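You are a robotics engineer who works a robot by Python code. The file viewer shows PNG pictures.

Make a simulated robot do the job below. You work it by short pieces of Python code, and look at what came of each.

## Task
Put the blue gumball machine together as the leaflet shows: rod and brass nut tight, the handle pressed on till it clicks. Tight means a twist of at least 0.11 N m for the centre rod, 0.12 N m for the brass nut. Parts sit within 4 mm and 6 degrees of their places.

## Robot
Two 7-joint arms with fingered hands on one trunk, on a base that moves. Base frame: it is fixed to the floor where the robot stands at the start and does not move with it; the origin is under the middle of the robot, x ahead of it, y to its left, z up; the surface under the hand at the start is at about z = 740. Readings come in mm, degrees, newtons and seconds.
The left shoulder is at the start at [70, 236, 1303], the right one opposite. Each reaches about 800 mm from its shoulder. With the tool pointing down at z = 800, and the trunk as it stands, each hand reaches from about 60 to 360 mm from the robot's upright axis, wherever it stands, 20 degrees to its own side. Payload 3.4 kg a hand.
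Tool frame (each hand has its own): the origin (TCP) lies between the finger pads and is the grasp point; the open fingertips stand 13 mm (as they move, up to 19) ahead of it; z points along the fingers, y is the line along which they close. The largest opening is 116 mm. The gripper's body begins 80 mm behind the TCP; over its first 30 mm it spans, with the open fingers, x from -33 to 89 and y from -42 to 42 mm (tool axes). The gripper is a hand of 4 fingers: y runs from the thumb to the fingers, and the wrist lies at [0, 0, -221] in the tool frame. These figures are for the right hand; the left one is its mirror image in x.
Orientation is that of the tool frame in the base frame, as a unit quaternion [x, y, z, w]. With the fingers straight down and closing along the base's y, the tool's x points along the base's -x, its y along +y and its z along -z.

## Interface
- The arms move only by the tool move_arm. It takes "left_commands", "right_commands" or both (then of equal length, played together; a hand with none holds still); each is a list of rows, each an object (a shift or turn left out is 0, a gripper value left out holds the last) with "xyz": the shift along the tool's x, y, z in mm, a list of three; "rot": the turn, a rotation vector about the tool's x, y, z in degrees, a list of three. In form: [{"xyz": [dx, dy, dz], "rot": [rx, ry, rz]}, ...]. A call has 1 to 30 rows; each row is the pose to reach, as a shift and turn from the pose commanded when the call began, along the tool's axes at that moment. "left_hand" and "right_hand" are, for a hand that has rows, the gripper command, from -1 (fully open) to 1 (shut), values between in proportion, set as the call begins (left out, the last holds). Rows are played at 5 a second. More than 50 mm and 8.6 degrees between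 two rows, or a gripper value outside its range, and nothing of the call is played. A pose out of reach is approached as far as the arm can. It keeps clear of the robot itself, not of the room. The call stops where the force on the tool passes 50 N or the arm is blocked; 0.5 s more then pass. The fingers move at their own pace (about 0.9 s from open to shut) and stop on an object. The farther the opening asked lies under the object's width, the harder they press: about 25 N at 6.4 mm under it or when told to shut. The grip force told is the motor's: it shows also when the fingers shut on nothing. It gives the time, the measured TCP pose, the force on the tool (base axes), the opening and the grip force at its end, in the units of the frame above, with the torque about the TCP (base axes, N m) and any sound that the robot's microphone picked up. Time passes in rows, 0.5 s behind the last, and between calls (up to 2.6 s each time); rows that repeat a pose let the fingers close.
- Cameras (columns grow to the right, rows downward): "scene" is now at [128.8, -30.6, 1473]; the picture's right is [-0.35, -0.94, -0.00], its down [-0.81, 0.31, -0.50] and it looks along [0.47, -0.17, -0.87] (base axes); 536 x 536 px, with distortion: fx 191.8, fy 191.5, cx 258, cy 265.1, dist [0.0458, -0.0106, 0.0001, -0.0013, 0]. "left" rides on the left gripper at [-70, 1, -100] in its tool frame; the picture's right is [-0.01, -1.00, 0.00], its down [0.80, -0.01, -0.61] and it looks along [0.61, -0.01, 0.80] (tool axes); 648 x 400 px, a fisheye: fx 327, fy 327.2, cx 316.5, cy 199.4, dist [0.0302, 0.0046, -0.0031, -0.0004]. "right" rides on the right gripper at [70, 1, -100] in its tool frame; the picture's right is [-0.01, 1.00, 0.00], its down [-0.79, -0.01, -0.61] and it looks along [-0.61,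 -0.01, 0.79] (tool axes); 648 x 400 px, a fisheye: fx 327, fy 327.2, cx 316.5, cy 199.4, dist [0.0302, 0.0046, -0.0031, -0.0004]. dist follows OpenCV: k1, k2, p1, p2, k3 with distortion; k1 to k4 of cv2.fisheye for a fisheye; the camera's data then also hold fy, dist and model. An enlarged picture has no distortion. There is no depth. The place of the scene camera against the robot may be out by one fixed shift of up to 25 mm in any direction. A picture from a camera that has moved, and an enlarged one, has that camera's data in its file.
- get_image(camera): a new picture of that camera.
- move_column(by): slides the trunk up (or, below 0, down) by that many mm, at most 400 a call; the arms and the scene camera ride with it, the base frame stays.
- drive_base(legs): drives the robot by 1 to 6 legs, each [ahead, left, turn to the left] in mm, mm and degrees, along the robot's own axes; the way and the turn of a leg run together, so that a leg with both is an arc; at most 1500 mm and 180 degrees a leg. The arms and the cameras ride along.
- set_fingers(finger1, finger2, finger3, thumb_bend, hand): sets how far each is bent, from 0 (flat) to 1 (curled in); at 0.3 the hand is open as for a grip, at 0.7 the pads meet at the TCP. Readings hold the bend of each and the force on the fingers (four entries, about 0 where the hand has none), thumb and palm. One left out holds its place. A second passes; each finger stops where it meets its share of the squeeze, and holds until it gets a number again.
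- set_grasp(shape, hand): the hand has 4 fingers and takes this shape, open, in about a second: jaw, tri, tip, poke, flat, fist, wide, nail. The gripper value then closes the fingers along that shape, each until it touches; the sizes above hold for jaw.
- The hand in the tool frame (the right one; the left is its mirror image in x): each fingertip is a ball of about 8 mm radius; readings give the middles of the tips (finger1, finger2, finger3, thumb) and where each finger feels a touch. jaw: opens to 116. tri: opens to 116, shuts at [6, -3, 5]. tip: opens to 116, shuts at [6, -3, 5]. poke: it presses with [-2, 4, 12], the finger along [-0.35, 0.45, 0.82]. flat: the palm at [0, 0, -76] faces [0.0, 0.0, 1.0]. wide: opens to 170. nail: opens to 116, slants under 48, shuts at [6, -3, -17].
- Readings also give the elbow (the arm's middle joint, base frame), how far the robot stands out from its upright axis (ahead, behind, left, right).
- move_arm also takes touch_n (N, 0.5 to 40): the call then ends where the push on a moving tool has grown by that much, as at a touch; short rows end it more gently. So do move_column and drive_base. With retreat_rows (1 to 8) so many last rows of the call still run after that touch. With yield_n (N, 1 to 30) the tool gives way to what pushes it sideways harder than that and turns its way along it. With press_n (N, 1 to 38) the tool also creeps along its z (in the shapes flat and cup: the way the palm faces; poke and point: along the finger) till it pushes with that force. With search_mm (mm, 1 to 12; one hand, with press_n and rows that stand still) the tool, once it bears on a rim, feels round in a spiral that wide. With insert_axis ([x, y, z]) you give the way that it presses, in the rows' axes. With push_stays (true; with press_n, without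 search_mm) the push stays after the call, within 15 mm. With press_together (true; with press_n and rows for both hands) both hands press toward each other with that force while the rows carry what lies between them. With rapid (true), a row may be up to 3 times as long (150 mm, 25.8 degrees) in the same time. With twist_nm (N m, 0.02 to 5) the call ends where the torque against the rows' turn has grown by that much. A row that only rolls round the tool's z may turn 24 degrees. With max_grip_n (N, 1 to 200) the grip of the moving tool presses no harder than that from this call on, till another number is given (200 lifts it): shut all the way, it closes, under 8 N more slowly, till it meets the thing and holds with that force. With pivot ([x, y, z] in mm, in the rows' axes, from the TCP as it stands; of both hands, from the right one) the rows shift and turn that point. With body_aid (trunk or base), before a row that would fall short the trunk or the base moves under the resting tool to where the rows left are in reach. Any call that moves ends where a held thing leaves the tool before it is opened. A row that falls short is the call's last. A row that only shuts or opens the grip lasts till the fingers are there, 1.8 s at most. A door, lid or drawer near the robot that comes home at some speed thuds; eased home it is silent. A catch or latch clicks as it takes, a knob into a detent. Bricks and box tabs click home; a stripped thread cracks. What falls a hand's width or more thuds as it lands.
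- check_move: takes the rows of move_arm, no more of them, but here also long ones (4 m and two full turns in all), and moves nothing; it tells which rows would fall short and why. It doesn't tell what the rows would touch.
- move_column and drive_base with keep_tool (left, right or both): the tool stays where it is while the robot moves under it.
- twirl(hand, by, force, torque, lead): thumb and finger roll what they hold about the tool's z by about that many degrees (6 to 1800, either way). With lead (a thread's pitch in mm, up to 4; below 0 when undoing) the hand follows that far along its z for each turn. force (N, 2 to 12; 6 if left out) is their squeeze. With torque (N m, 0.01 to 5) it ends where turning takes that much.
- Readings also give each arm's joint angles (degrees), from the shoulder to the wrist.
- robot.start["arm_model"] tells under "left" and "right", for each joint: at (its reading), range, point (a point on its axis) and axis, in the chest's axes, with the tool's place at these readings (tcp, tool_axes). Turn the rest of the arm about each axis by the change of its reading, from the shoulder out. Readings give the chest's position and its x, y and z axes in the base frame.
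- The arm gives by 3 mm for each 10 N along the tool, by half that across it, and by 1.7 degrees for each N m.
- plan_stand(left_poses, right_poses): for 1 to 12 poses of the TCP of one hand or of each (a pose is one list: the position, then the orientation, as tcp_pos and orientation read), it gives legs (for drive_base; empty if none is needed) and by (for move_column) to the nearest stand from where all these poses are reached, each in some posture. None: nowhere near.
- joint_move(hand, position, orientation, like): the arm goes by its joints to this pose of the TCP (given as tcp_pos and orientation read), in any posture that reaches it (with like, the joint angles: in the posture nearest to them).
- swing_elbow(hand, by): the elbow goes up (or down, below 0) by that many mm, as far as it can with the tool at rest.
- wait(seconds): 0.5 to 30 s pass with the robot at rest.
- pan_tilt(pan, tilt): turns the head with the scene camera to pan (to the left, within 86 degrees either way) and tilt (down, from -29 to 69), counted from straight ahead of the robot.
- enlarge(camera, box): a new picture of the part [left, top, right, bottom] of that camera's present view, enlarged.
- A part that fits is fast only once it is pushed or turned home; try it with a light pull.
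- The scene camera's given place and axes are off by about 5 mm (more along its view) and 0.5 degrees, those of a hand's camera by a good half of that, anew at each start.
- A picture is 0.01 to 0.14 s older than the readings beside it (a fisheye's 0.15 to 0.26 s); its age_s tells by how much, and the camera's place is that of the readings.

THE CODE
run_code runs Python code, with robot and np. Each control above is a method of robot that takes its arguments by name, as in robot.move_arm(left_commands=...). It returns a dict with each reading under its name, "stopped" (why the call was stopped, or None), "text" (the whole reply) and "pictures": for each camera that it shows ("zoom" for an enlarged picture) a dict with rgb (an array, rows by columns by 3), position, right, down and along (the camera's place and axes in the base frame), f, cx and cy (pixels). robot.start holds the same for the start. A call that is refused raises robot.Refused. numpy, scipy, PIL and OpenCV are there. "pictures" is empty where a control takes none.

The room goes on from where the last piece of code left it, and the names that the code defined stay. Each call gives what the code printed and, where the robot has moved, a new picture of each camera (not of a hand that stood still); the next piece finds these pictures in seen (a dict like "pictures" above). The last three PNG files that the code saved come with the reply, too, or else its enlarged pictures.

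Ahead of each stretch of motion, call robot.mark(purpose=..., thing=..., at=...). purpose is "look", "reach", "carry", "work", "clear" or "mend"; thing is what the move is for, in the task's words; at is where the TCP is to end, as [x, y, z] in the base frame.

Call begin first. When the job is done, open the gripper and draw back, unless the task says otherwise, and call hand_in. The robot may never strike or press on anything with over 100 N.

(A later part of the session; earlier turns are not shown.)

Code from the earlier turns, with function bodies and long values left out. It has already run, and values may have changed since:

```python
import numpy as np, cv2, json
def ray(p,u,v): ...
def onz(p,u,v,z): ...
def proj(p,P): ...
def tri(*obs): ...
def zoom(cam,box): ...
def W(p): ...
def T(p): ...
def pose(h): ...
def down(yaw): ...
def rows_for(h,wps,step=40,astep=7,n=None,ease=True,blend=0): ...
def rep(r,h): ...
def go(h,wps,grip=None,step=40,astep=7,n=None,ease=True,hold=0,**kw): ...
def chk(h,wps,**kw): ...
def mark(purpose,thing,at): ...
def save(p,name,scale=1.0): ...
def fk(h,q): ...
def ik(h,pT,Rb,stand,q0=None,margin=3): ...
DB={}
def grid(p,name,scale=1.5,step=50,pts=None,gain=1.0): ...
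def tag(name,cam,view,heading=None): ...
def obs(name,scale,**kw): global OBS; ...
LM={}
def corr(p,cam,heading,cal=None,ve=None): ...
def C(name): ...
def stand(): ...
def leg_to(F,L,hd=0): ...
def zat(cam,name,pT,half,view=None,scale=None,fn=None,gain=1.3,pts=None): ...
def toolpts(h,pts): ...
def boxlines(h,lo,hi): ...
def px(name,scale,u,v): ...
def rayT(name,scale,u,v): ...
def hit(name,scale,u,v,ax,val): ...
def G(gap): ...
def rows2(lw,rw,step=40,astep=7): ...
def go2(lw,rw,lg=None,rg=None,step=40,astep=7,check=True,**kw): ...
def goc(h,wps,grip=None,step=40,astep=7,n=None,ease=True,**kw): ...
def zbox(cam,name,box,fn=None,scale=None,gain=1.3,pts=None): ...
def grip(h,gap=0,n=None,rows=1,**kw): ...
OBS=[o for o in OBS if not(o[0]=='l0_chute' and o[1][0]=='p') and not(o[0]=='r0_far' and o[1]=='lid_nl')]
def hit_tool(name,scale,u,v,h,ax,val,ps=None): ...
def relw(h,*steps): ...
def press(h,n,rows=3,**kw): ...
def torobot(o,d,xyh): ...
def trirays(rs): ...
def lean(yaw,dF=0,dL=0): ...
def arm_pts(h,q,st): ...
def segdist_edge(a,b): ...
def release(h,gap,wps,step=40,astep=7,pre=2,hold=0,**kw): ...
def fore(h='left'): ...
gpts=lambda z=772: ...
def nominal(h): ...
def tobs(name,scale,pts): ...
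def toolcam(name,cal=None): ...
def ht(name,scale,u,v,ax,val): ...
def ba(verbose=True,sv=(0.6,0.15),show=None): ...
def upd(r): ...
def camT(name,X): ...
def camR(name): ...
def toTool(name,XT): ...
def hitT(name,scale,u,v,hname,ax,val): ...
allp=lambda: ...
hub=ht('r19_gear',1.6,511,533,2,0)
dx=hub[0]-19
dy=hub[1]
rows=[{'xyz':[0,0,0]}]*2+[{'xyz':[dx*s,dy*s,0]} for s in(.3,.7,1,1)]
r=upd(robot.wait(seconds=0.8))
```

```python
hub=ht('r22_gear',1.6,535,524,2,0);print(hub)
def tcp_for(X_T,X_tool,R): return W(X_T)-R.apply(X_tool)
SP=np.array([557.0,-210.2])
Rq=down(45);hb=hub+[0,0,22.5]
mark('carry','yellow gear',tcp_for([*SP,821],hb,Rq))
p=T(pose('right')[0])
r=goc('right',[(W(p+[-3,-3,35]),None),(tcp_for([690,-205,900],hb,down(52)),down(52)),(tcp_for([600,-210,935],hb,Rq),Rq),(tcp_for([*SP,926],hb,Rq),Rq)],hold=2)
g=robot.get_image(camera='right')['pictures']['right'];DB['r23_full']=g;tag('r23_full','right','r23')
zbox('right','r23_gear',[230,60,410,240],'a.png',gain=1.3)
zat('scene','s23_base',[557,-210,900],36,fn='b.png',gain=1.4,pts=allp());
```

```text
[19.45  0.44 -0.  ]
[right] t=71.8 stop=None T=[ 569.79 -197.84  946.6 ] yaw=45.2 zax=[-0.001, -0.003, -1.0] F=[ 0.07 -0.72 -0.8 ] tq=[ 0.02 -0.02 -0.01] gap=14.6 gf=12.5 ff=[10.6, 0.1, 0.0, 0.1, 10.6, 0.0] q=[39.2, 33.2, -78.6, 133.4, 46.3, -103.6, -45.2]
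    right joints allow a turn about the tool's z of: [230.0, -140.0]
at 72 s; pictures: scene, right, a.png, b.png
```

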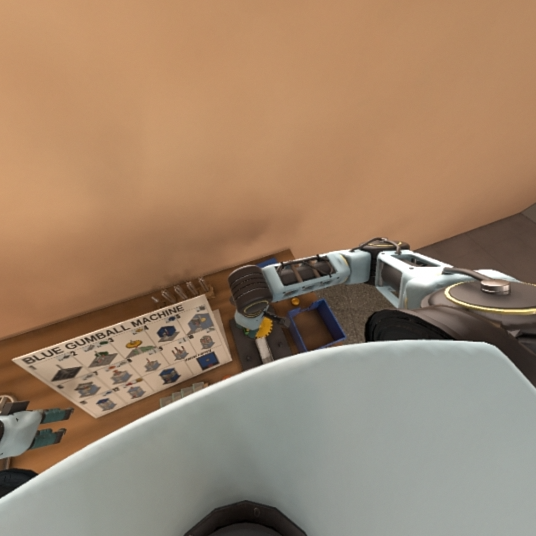

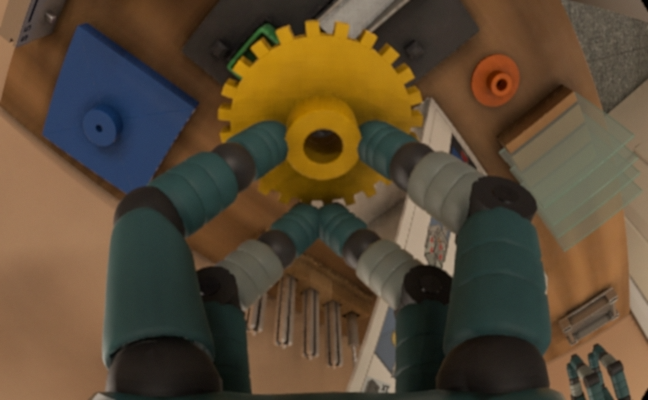

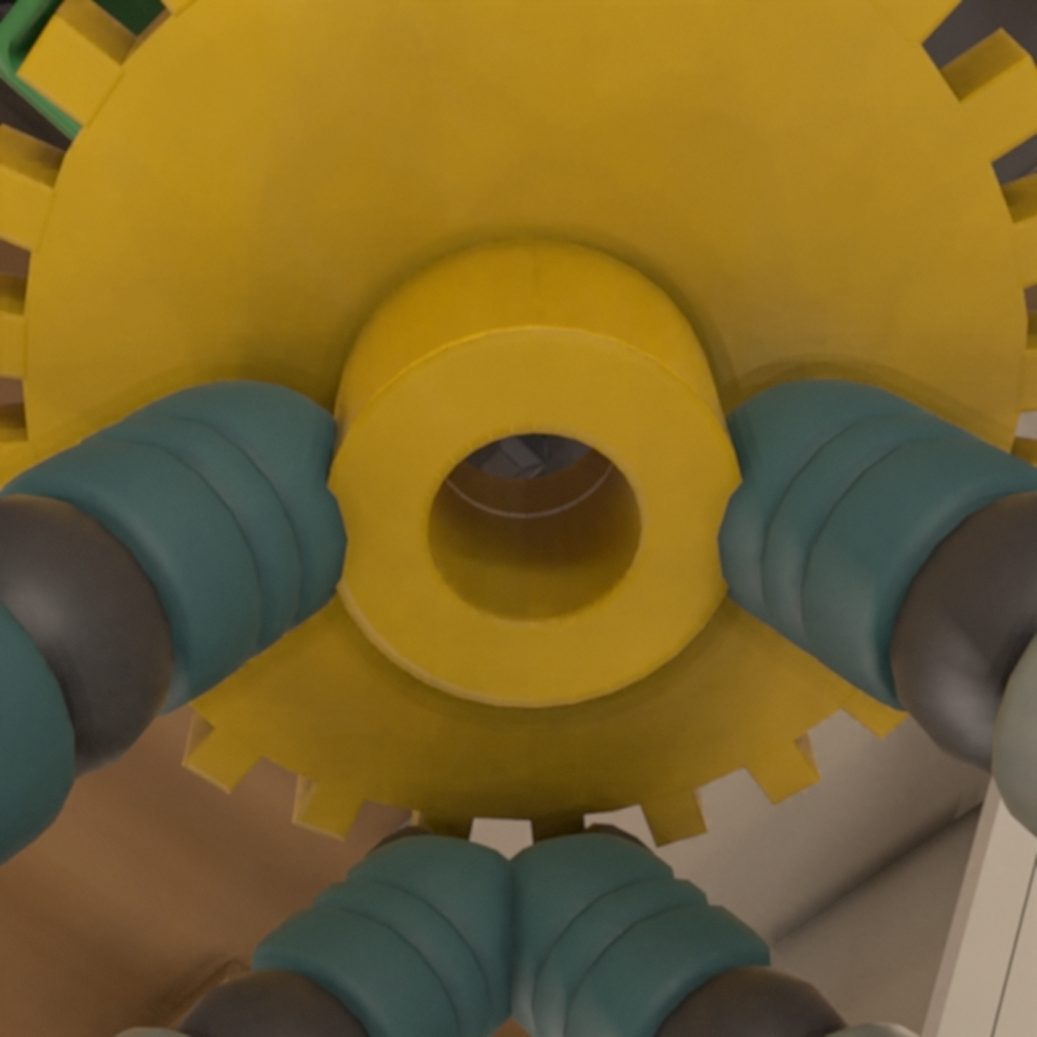

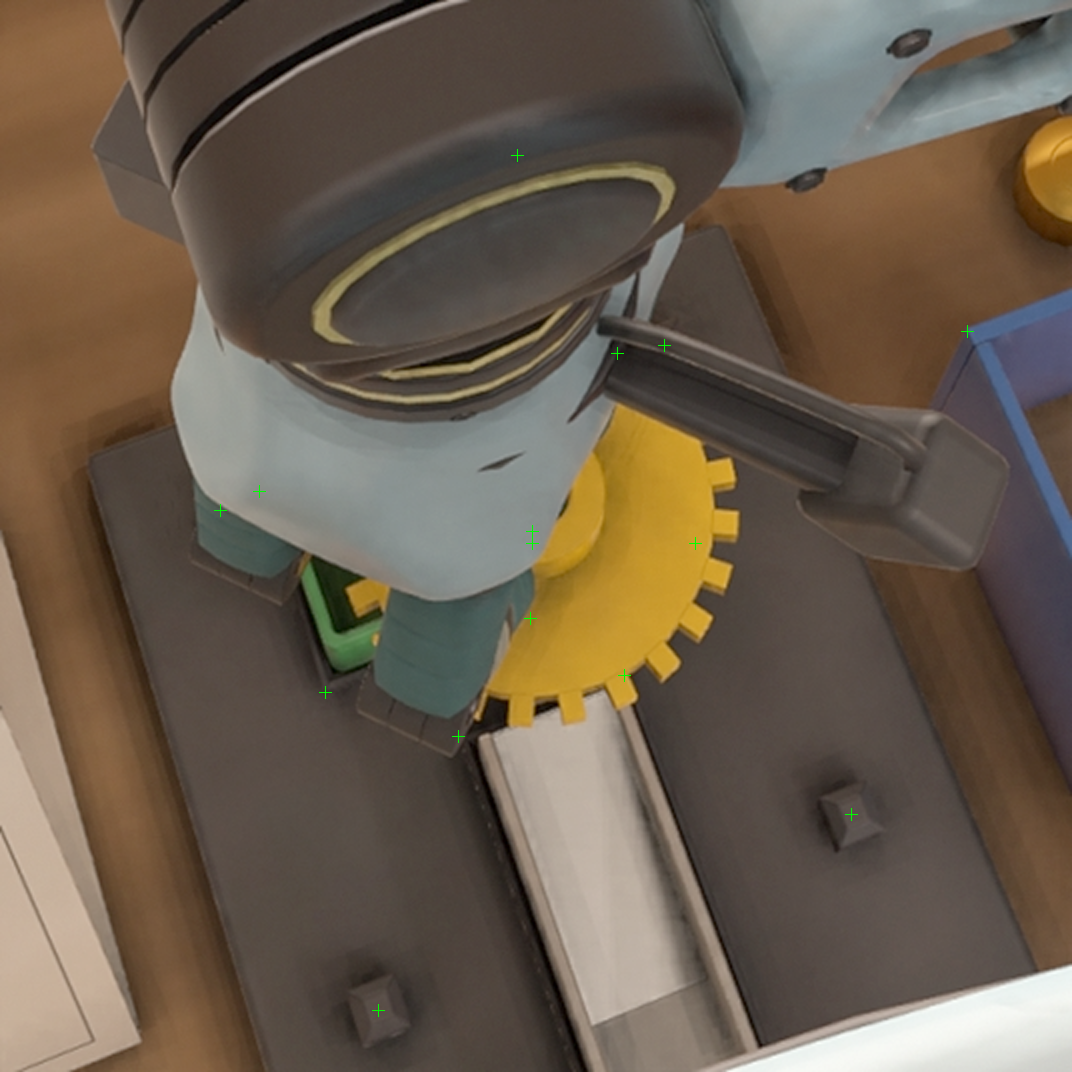

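```python
def circ(P):
    P=np.array(P)[:,:2];A=np.c_[2*P,np.ones(len(P))];s=np.linalg.lstsq(A,(P**2).sum(1),rcond=None)[0];r=np.sqrt(s[2]+s[0]**2+s[1]**2)
    return s[:2],r,np.abs(np.linalg.norm(P-s[:2],axis=1)-r).max()
print(circ([hit('s23_base',2,*uv,2,930.5) for uv in[(735,472),(739,525),(729,580),(706,631),(669,673),(625,704),(574,719),(520,722),(349,603)]]))
print(camT('r23_gear',hb))
zbox('right','r23_a',[330,0,540,130],'a.png',gain=1.4,pts=allp())
zbox('right','r23_b',[30,0,270,200],'b.png',gain=1.4,pts=allp())
```

```text
(array([ 557.16, -210.86]), np.float64(39.00149093875456), np.float64(0.238988519662108))
[ 554.97 -209.84  924.58]
at 72 s; pictures: a.png, b.png
```

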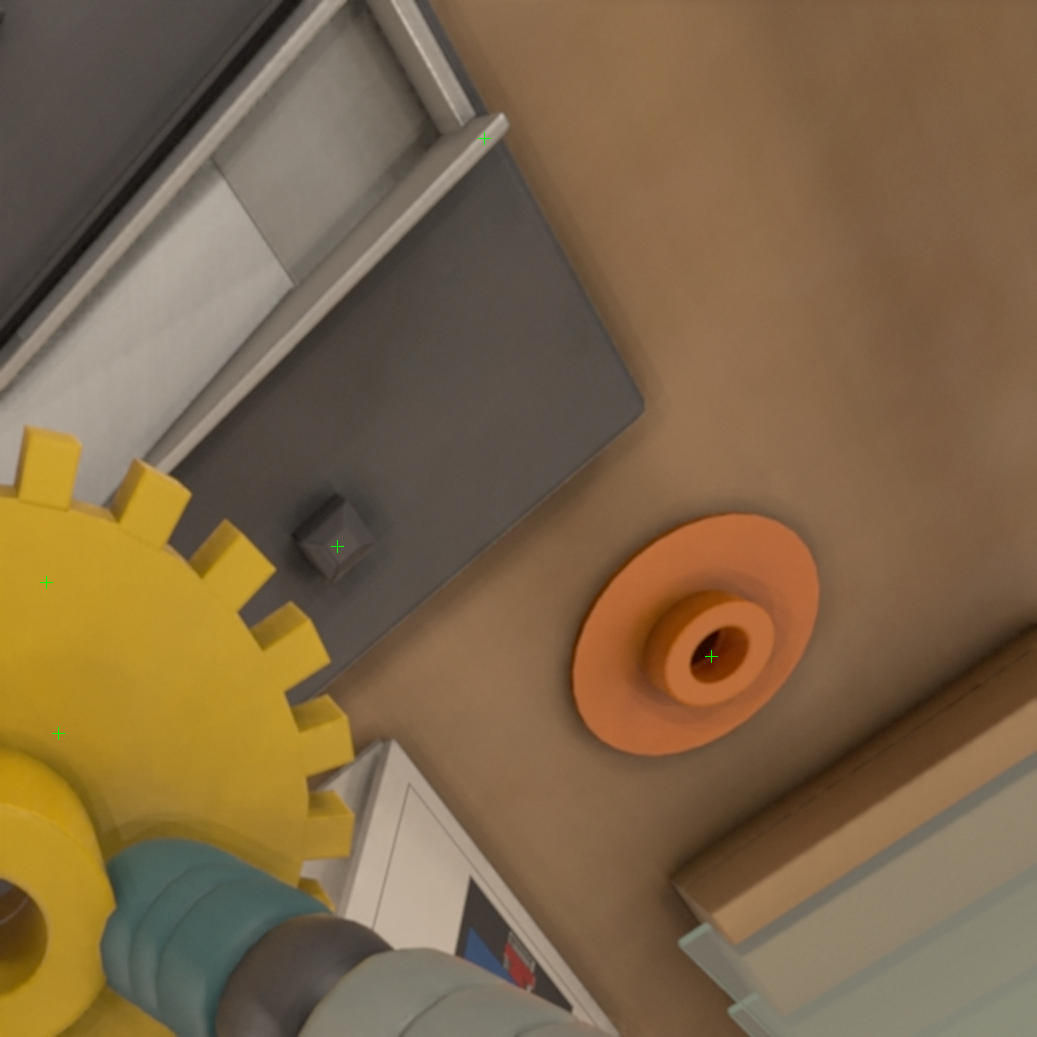

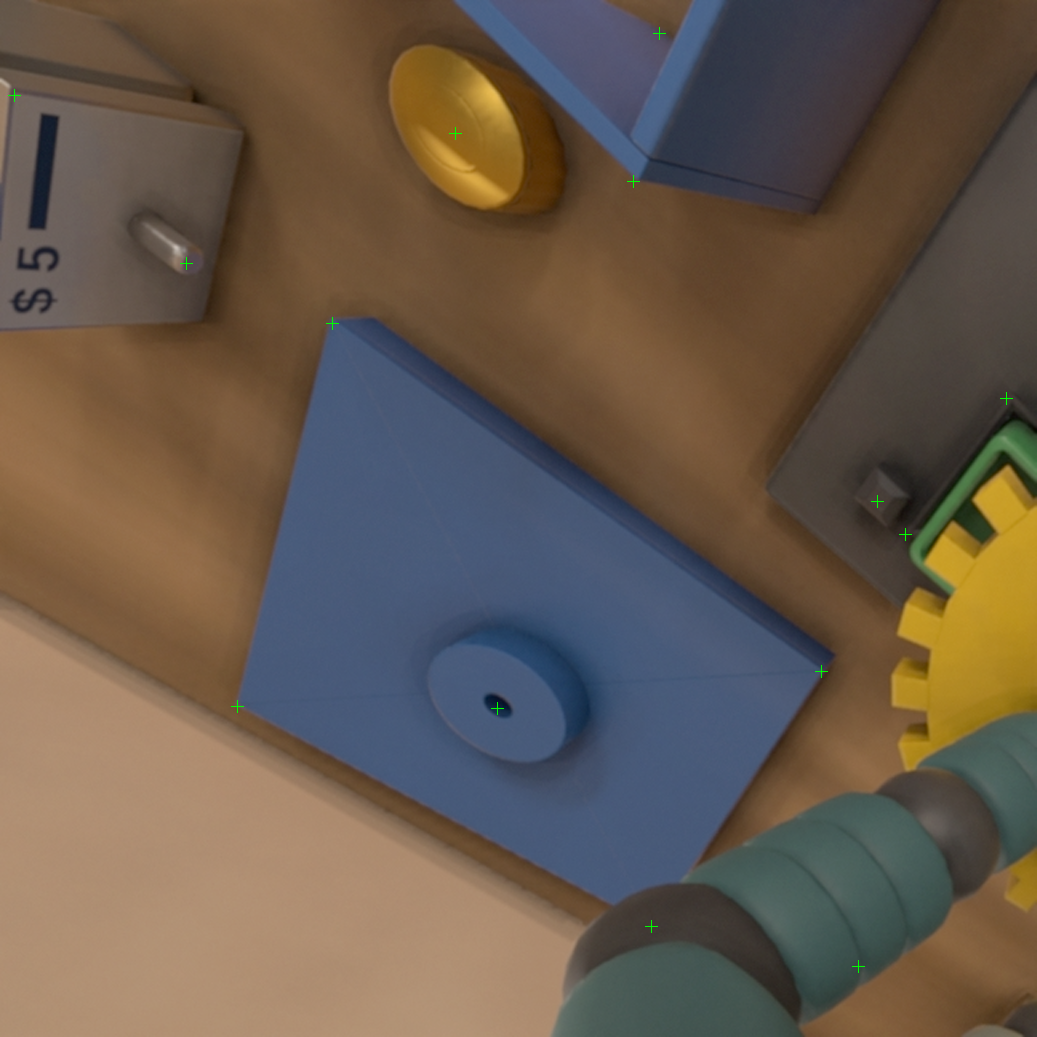

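```python
obs('r23_a',1.6,p_nl=(341,547),orange_top=(720,653));obs('r23_b',1.6,p_fr=(882,501),lid_nr=(333,321),lid_fr=(237,705),lid_hole=(498,706),lid_nl=(823,671),h_fl_top=(641,179),nut_top=(457,127),m_nl=(12,93))
ba(sv=(1.1,0.15),show=['tip','ring']);print(camT('r23_gear',hb))
p0=T(pose('right')[0])
mark('carry','yellow gear',W(p0+[0,0,-104]))
r=go('right',relw('right',([0,.4,-6],0),([0.3,.4,-107],0)),step=5,ease=False,touch_n=5);print(T(pose('right')[0])-p0)
```

```text
rms 0.68 {'right': array([-1.72, -2.54,  1.81,  0.02,  0.38, -0.19]), 'left': array([-1.26,  4.21, -1.04, -0.06,  0.03,  0.46]), 'scene': array([ 0.43, -0.26, -2.29, -0.43, -0.18, -0.14, -5.38, -3.24, 12.94])}
out [('l0_chute', 'A_fl', array([ 3.66, -2.44])), ('l0_chute', 'c_fr', array([1.9 , 2.64])), ('r1_chute', 'A_nr', array([0.01, 2.97])), ('r3_base', 'p_nr', array([4. , 0.4])), ('r3_base', 'p_fr', array([5.18, 0.46])), ('s0_base', 'B_fr', array([-2.76, -0.49])), ('s13_base', 'B_nl', array([-2.23,  1.32]))]
  tip [ 556.6 -210.1  912.6]
  ring1 [ 557.5 -210.2  820.7]
  ring2 [ 557.6 -210.4  897.9]
[ 555.9  -210.63  924.18]
[right] t=76.7 stop=None T=[ 571.66 -196.03  841.8 ] yaw=45.3 zax=[-0.001, -0.003, -1.0] F=[-0.23 -1.06  1.3 ] tq=[-0.01  0.05  0.01] gap=14.1 gf=12.4 ff=[10.6, 0.0, 0.1, 0.0, 11.0, 0.0] q=[33.4, 33.1, -86.5, 118.3, 35.2, -87.7, -50.7]
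    right joints allow a turn about the tool's z of: [260.0, -160.0]
[   1.87    1.8  -104.8 ]
at 77 s; pictures: scene, right
```

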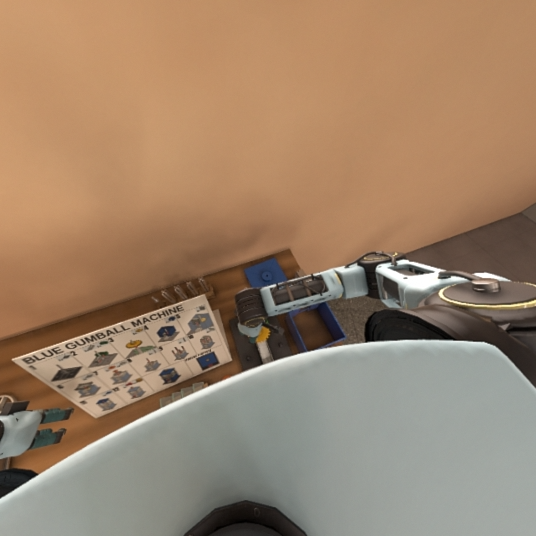

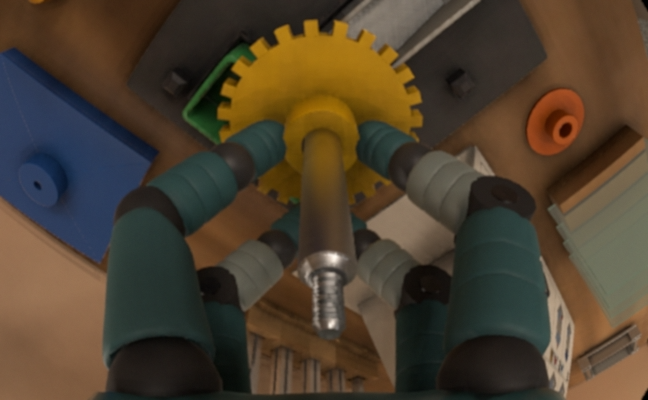

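```python
p=T(pose('right')[0])
mark('clear','yellow gear',W([646,-421,905]))
r=release('right',46,[(W(p+[0,0,30]),None),(W(p+[10,0,95]),None),(W([620,-290,940]),down(25)),(W([646,-421,910]),down(0))])
zat('scene','s24_base',[557,-210,820],30,fn='a.png',gain=1.4,pts=allp())
mark('reach','blue housing',W([509,-395,840]))
r=upd(robot.set_grasp(shape='wide',hand='right'));print(r['right_fingertips'],r['right_finger_gap'])
r=upd(robot.drive_base(legs=[leg_to(185,-110)]));rep(r,'right');print(stand())
```

```text
[right] t=80.9 stop=None T=[ 644.03 -421.02  907.9 ] yaw=-0.1 zax=[0.003, 0.005, -1.0] F=[-0.3  -0.33 -0.7 ] tq=[-0.02 -0.01 -0.02] gap=46.0 gf=0.0 ff=[0.0, 0.0, 0.0, 0.0, 0.0, 0.0] q=[28.0, 76.3, -60.6, 126.7, 60.2, -72.9, -38.9]
    right joints allow a turn about the tool's z of: [210.0, -130.0]
[[19.2, 90.8, -11.3], [-18.4, 93.0, -11.8], [-18.4, -90.4, -10.2], [19.8, -94.2, -13.6]] 167.1
[right] t=83.9 stop=None T=[ 509.8  -393.06  905.4 ] yaw=0.1 zax=[0.001, 0.006, -1.0] F=[-0.28 -0.65  0.  ] tq=[0.02 0.02 0.  ] gap=169.0 gf=0.1 ff=[0.0, 0.0, 0.1, 0.0, 0.1, 0.0] q=[28.0, 76.2, -60.6, 126.8, 60.1, -73.0, -38.8]
[ 180.19 -110.06 1303.3     0.1 ]
at 84 s; pictures: scene, right, left, a.png
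```

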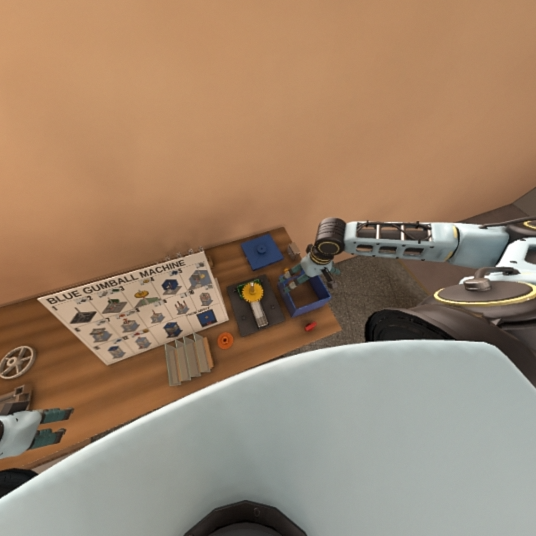

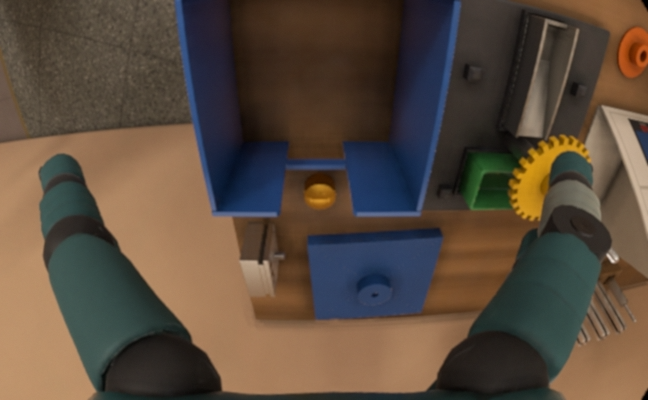

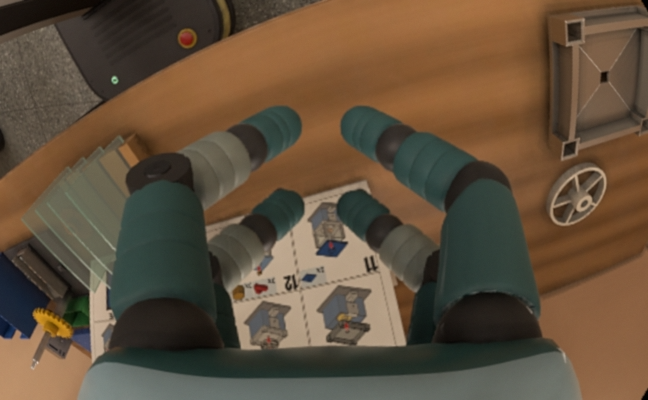

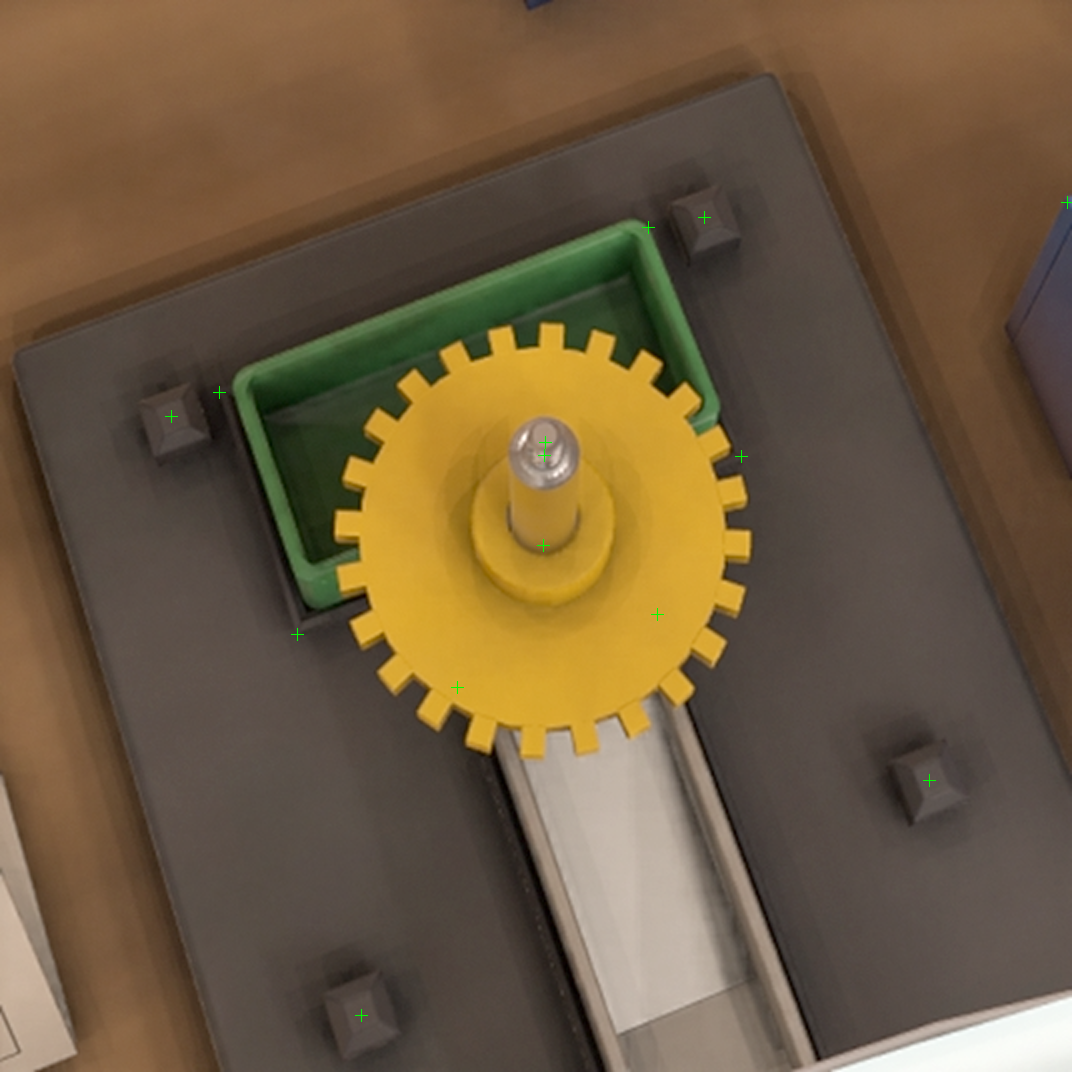

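```python
zbox('right','r25_box',[190,20,450,280],'a.png',gain=1.3,pts=allp())
zbox('left','l25_hop',[480,0,648,240],'b.png',gain=1.3)
zat('scene','s25_box',[520,-330,800],55,fn='c.png',pts=allp())
zbox('left','l25_glass',[10,110,170,310]);zbox('right','r25_base',[420,0,648,228]);zbox('right','r25_mech',[220,200,340,320])
zat('scene','s25_glass',[450,30,800],45);zat('scene','s25_left',[600,600,760],45);
```

```text
at 84 s; pictures: a.png, b.png, c.png
```

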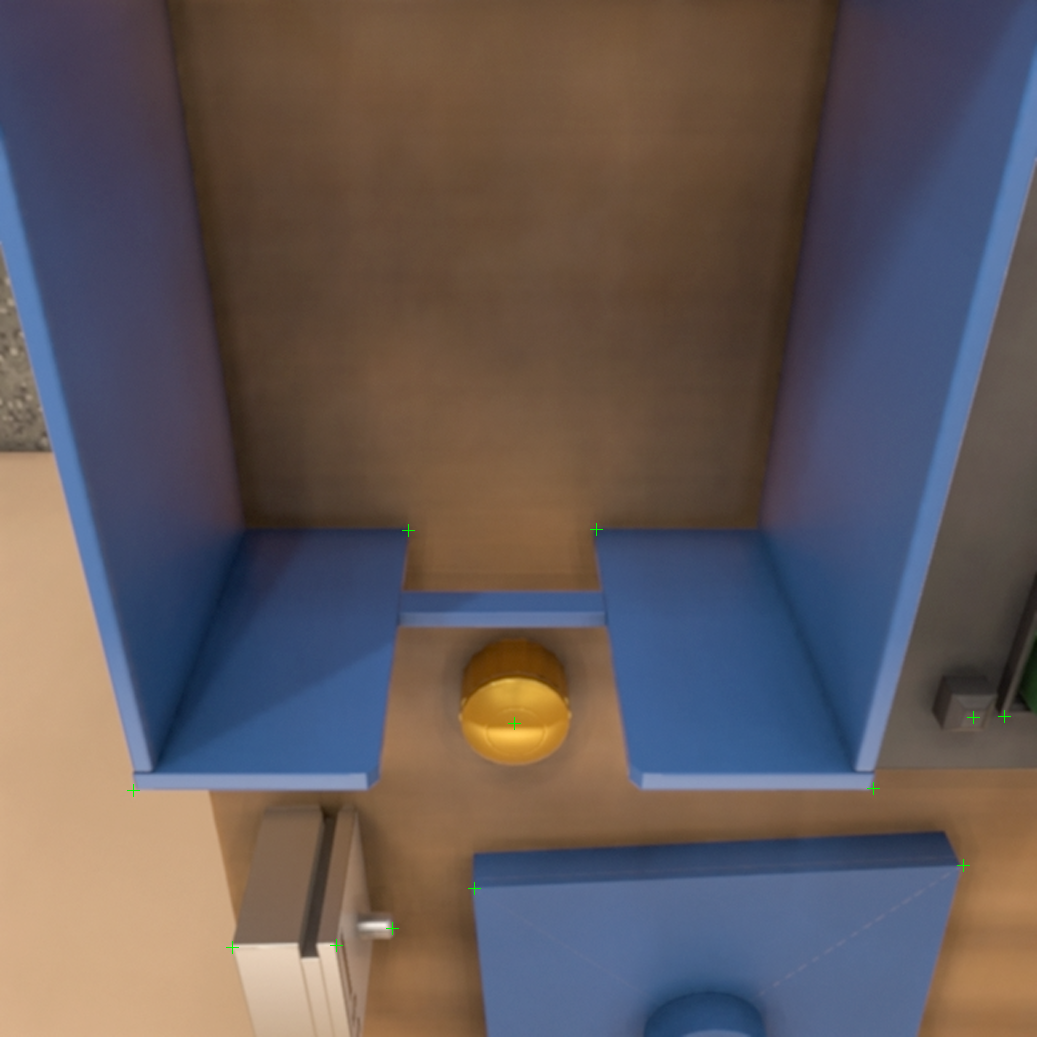

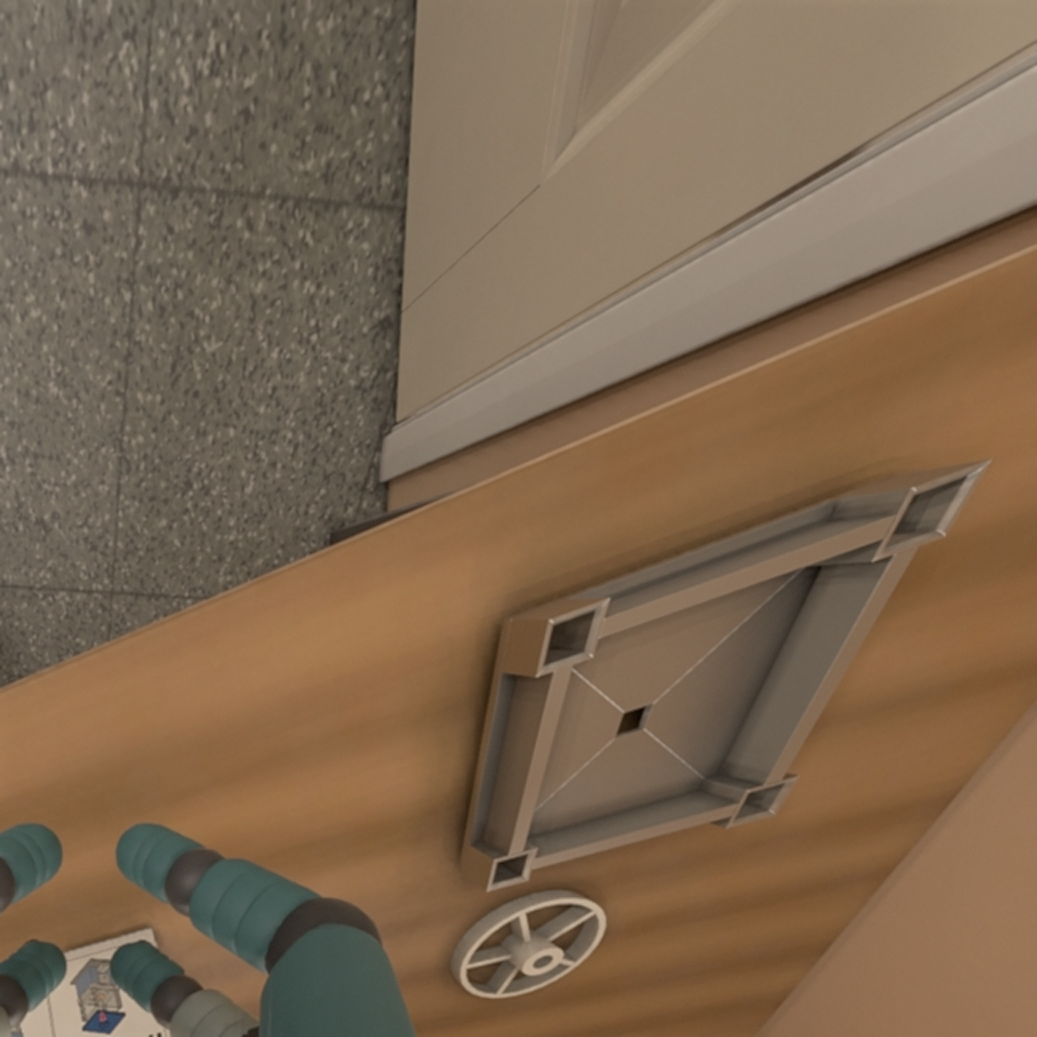

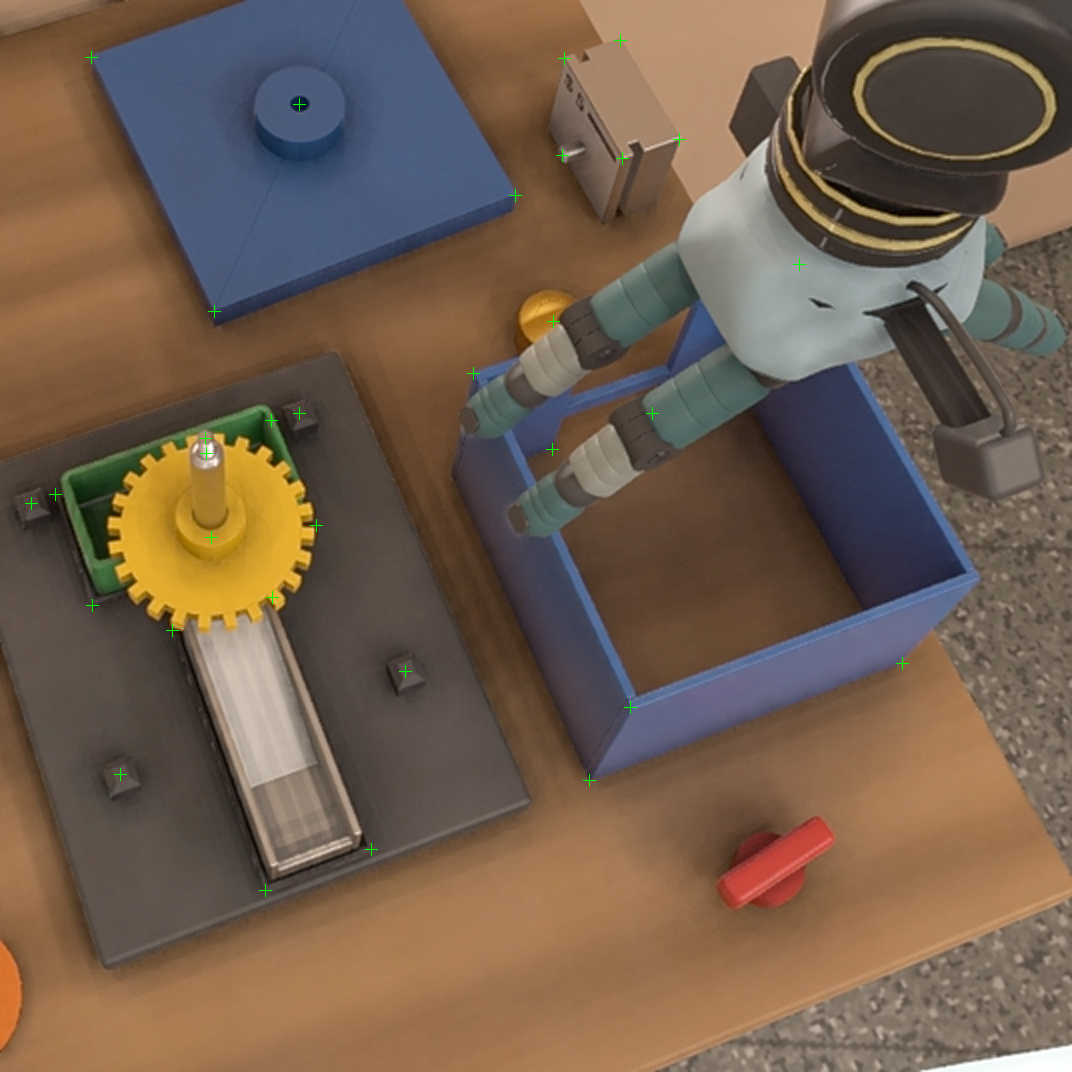

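```python
obs('s25_box',2,h_nl_top=(631,705),h_nr_top=(979,577),h_fl_top=(473,373),h_nl_bot=(590,778),p_nl=(120,773),p_nr=(405,670),p_fl=(31,502),p_fr=(299,412),tip=(206,438),lid_hole=(299,103),lid_nl=(214,311),lid_nr=(515,195),m_fl=(565,58),m_fr=(621,41),m_nr=(679,139),m_nl=(622,157))
obs('r25_box',1.6,h_fl_top=(873,788),h_fr_top=(134,789),h_sl_bot=(595,530),h_sr_bot=(409,530),lid_nl=(962,866),lid_nr=(475,886),m_nr=(233,946),m_nl=(339,945),nut_top=(515,722),shaft=(393,927),p_fr=(970,717))
OBS=[o for o in OBS if o[1]!='h_nr_bot']
ba(sv=(1.1,0.15),show=['h_','m_','shaft','p_'])
hc=np.mean([LM[k] for k in('h_nl_top','h_nr_top','h_fl_top','h_fr_top')],0);print(hc)
now=camT('r25_box',[0,0,0]);d=np.array([hc[0],hc[1],830])-now;print(d)
def GW(gap): return float(np.clip(1-gap/85.,-1,1))
r=goc('right',relw('right',(d*[1,1,.4],-.2),(d,-.2)),grip=GW(162),step=22);print(r['right_fingertips'])
```

```text
rms 0.66 {'right': array([-1.73, -2.56,  1.76,  0.01,  0.39, -0.19]), 'left': array([-1.26,  4.19, -1.01, -0.07,  0.03,  0.46]), 'scene': array([ 0.43, -0.26, -2.3 , -0.43, -0.19, -0.15, -5.53, -3.26, 12.93])}
out [('l0_chute', 'A_fl', array([ 3.7 , -2.47])), ('l0_chute', 'c_fr', array([1.92, 2.63])), ('r1_chute', 'A_nr', array([0.01, 2.96])), ('r3_base', 'p_nr', array([4.01, 0.37])), ('r3_base', 'p_fr', array([4.96, 0.43])), ('r6_far', 'p_fr', array([-0.46, -2.87])), ('s0_base', 'B_fr', array([-2.77, -0.51])), ('s13_base', 'B_nl', array([-2.24,  1.3 ]))]
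  p_nl [ 499.  -151.1  766.5]
  p_fl [ 617.7 -151.3  766.4]
  p_fr [ 617.6 -269.3  765.5]
  h_nl_bot [ 439.3 -324.2  742. ]
  h_fl_top [ 577.4 -324.1  841.2]
  p_nr [ 499.  -268.9  765. ]
  h_nl_top [ 439.7 -324.2  840.1]
  h_fr_top [ 576.7 -463.8  841.4]
  m_fl [ 726.  -437.5  798.2]
  m_fr [ 726.3 -465.3  798.5]
  m_nr [ 669.4 -466.8  797.6]
  m_nl [ 668.8 -438.7  797.8]
  shaft [ 696.1 -427.5  766.7]
  h_sl_bot [ 574.  -369.8  742.1]
  h_sr_bot [ 574.1 -417.9  741.8]
  h_nr_top [ 438.8 -463.1  840.2]
[ 508.15 -393.82  840.72]
[ -1.96  -0.94 -76.85]
[right] t=85.4 stop=None T=[ 507.32 -394.67  830.2 ] yaw=0.1 zax=[0.001, 0.006, -1.0] F=[ 1.04  0.08 -0.6 ] tq=[-0.02 -0.03  0.01] gap=163.3 gf=0.1 ff=[0.0, 0.0, 0.0, 0.0, 0.0, 0.1] q=[22.9, 68.6, -65.1, 115.5, 51.6, -65.6, -40.1]
    right joints allow a turn about the tool's z of: [280.0, -130.0]
[[19.0, 89.1, -10.1], [-19.1, 90.6, -9.8], [-18.6, -90.5, -10.3], [18.8, -90.3, -9.6]]
at 85 s; pictures: scene, right
```

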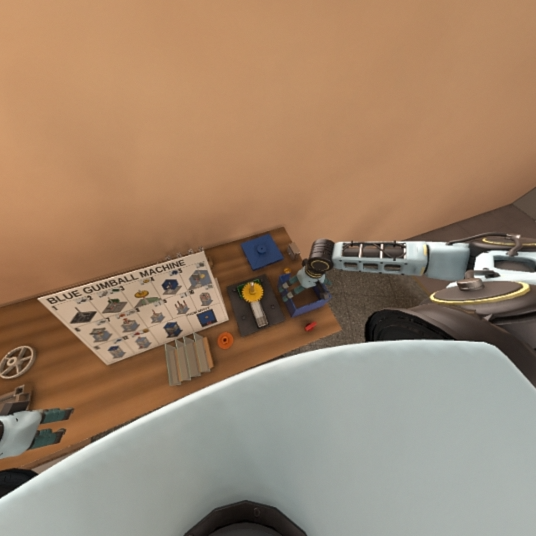

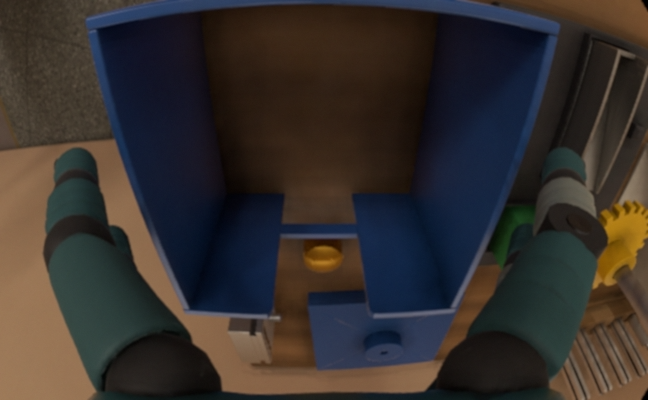

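```python
r=upd(robot.move_arm(right_commands=[{'xyz':[0,0,-2]},{'xyz':[0,0,-3.5]}]+[{'xyz':[0,0,-3.5]}]*5,right_hand=1,max_grip_n=22));rep(r,'right');print(r['right_fingertips'])
print([l for l in r['text'].split('\n') if 'touch' in l])
zat('scene','s26_box',[508,-395,850],40,fn='a.png')
zbox('right','r26_f',[440,80,648,288],'b.png',gain=1.5)
```

```text
[right] t=87.2 stop=None T=[ 505.83 -395.26  835.7 ] yaw=0.2 zax=[0.003, 0.005, -1.0] F=[ 0.18 -1.    6.5 ] tq=[-0.06 -0.02  0.03] gap=138.7 gf=21.8 ff=[18.0, 18.5, 18.7, 0.0, 19.5, 0.0] q=[23.1, 69.2, -64.8, 116.4, 51.9, -66.0, -39.9]
    right joints allow a turn about the tool's z of: [280.0, -130.0]
[[18.5, 76.7, -1.2], [-19.1, 76.5, -2.0], [-19.7, -75.0, -1.5], [18.1, -75.2, -1.4]]
['right_touch: [[18.9, 71.4, -4.4], [-19.3, 70.5, -4.3], [-19.3, -68.8, -4.0], [19.0, -68.6, -4.1]]']
at 87 s; pictures: scene, right, a.png, b.png
```

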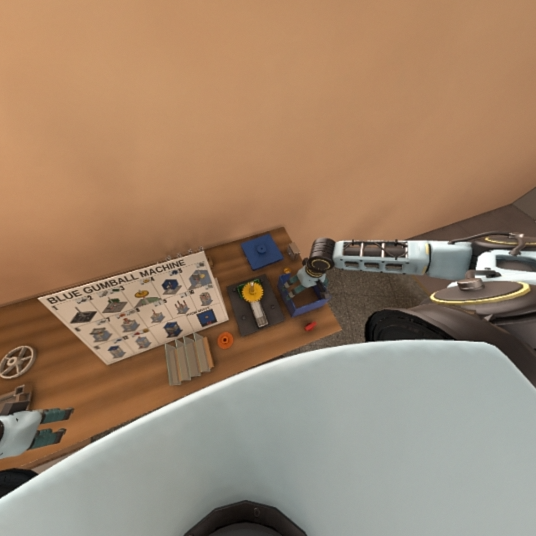

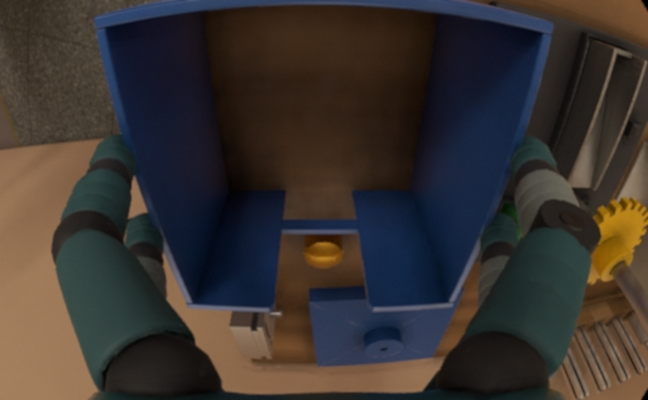

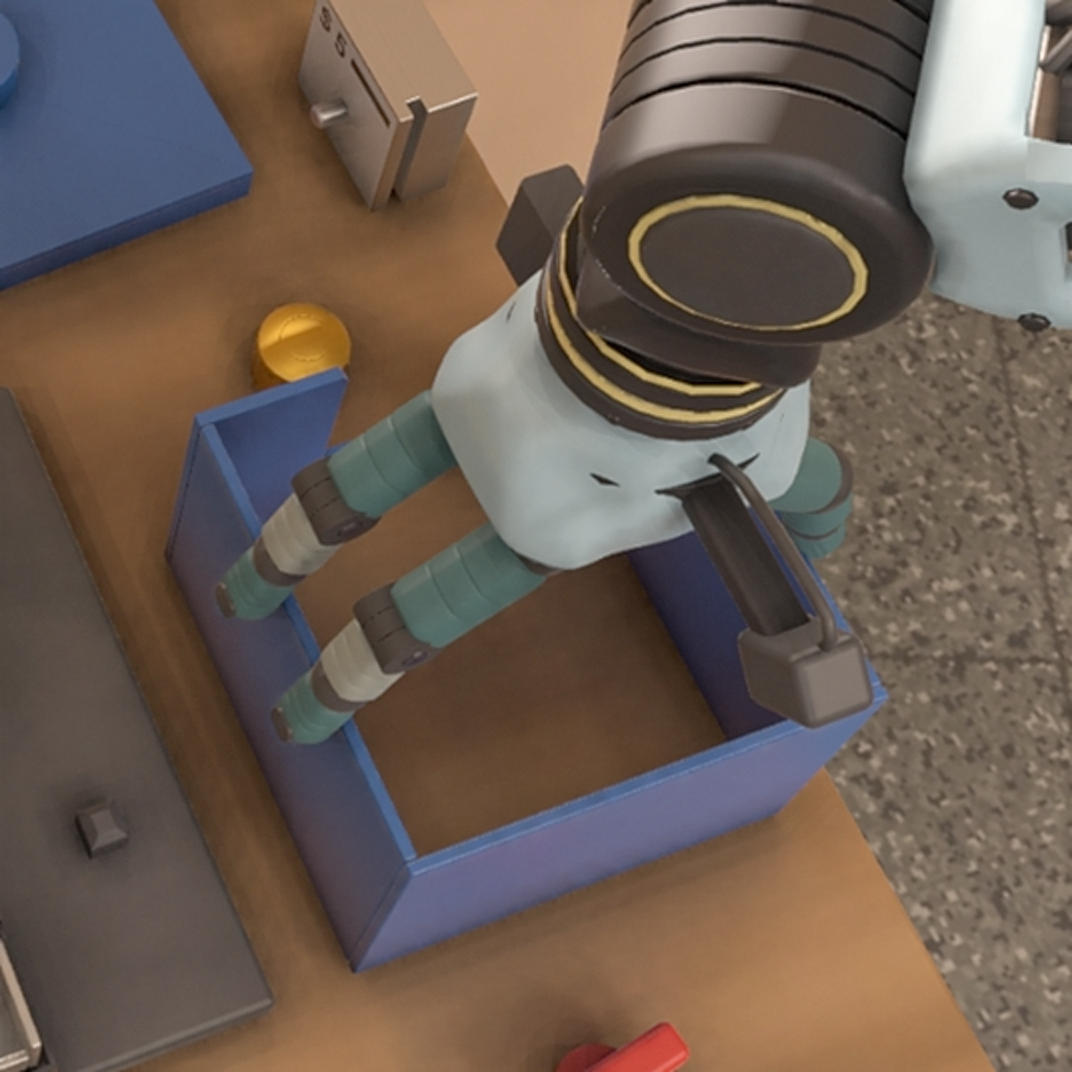

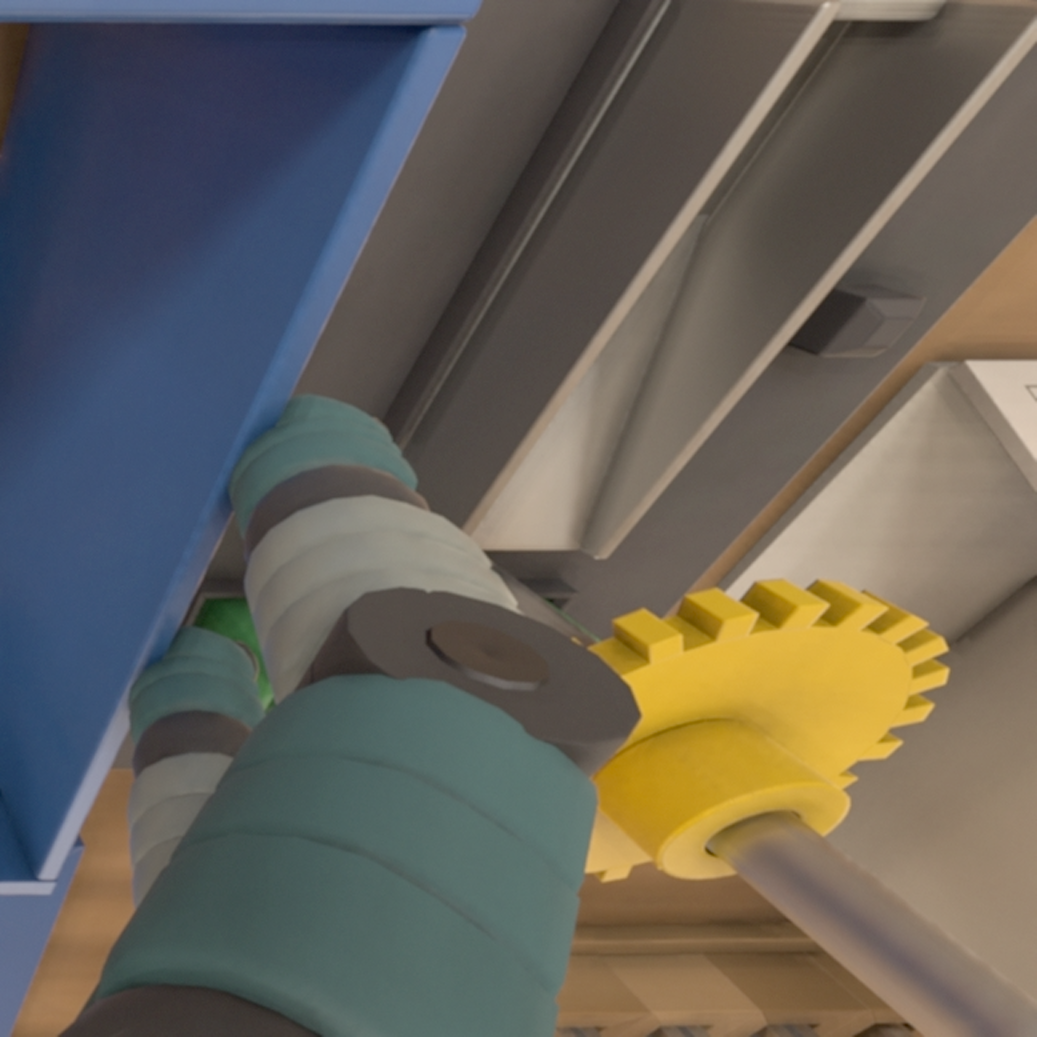

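```python
zbox('right','r26_in',[180,160,480,400])
mark('carry','blue housing',W([558.3,-210.2,848]))
r=go('right',relw('right',([0,0,22],0)),step=7,hold=2)
print([l for l in r['text'].split('\n') if 'touch' in l or 'mean' in l],r['right_fingertips'])
zbox('right','r27_in',[180,160,480,400],'b.png');grid(C('r26_in'),'a.png',1.6,gain=1.3)
```

```text
[right] t=88.7 stop=stopped in row 6 (right hand): the held thing left the tool; the commanded pose is now the measured one T=[ 506.98 -405.65  851.3 ] yaw=-0.4 zax=[0.005, -0.007, -1.0] F=[  0.02 -17.38  10.2 ] tq=[-0.31 -0.09 -0.05] gap=25.8 gf=22.1 ff=[7.8, 8.4, 20.5, 0.0, 15.6, 0.0] q=[23.8, 71.5, -63.7, 118.8, 53.4, -67.6, -39.5]
    right joints allow a turn about the tool's z of: [280.0, -130.0] | stopped in row 6 (right hand): the held thing left the tool; the commanded pose is now the measured one
['right_touch: [[18.6, -4.4, -6.2], [-19.2, -3.6, -4.7], [-18.9, -10.1, 2.3], [18.8, -9.8, 2.2]]'] [[19.0, 2.3, -4.1], [-19.5, 2.0, -3.8], [-18.3, -14.7, 0.9], [18.9, -14.4, -0.3]]
at 89 s; pictures: scene, right, b.png, a.png
```

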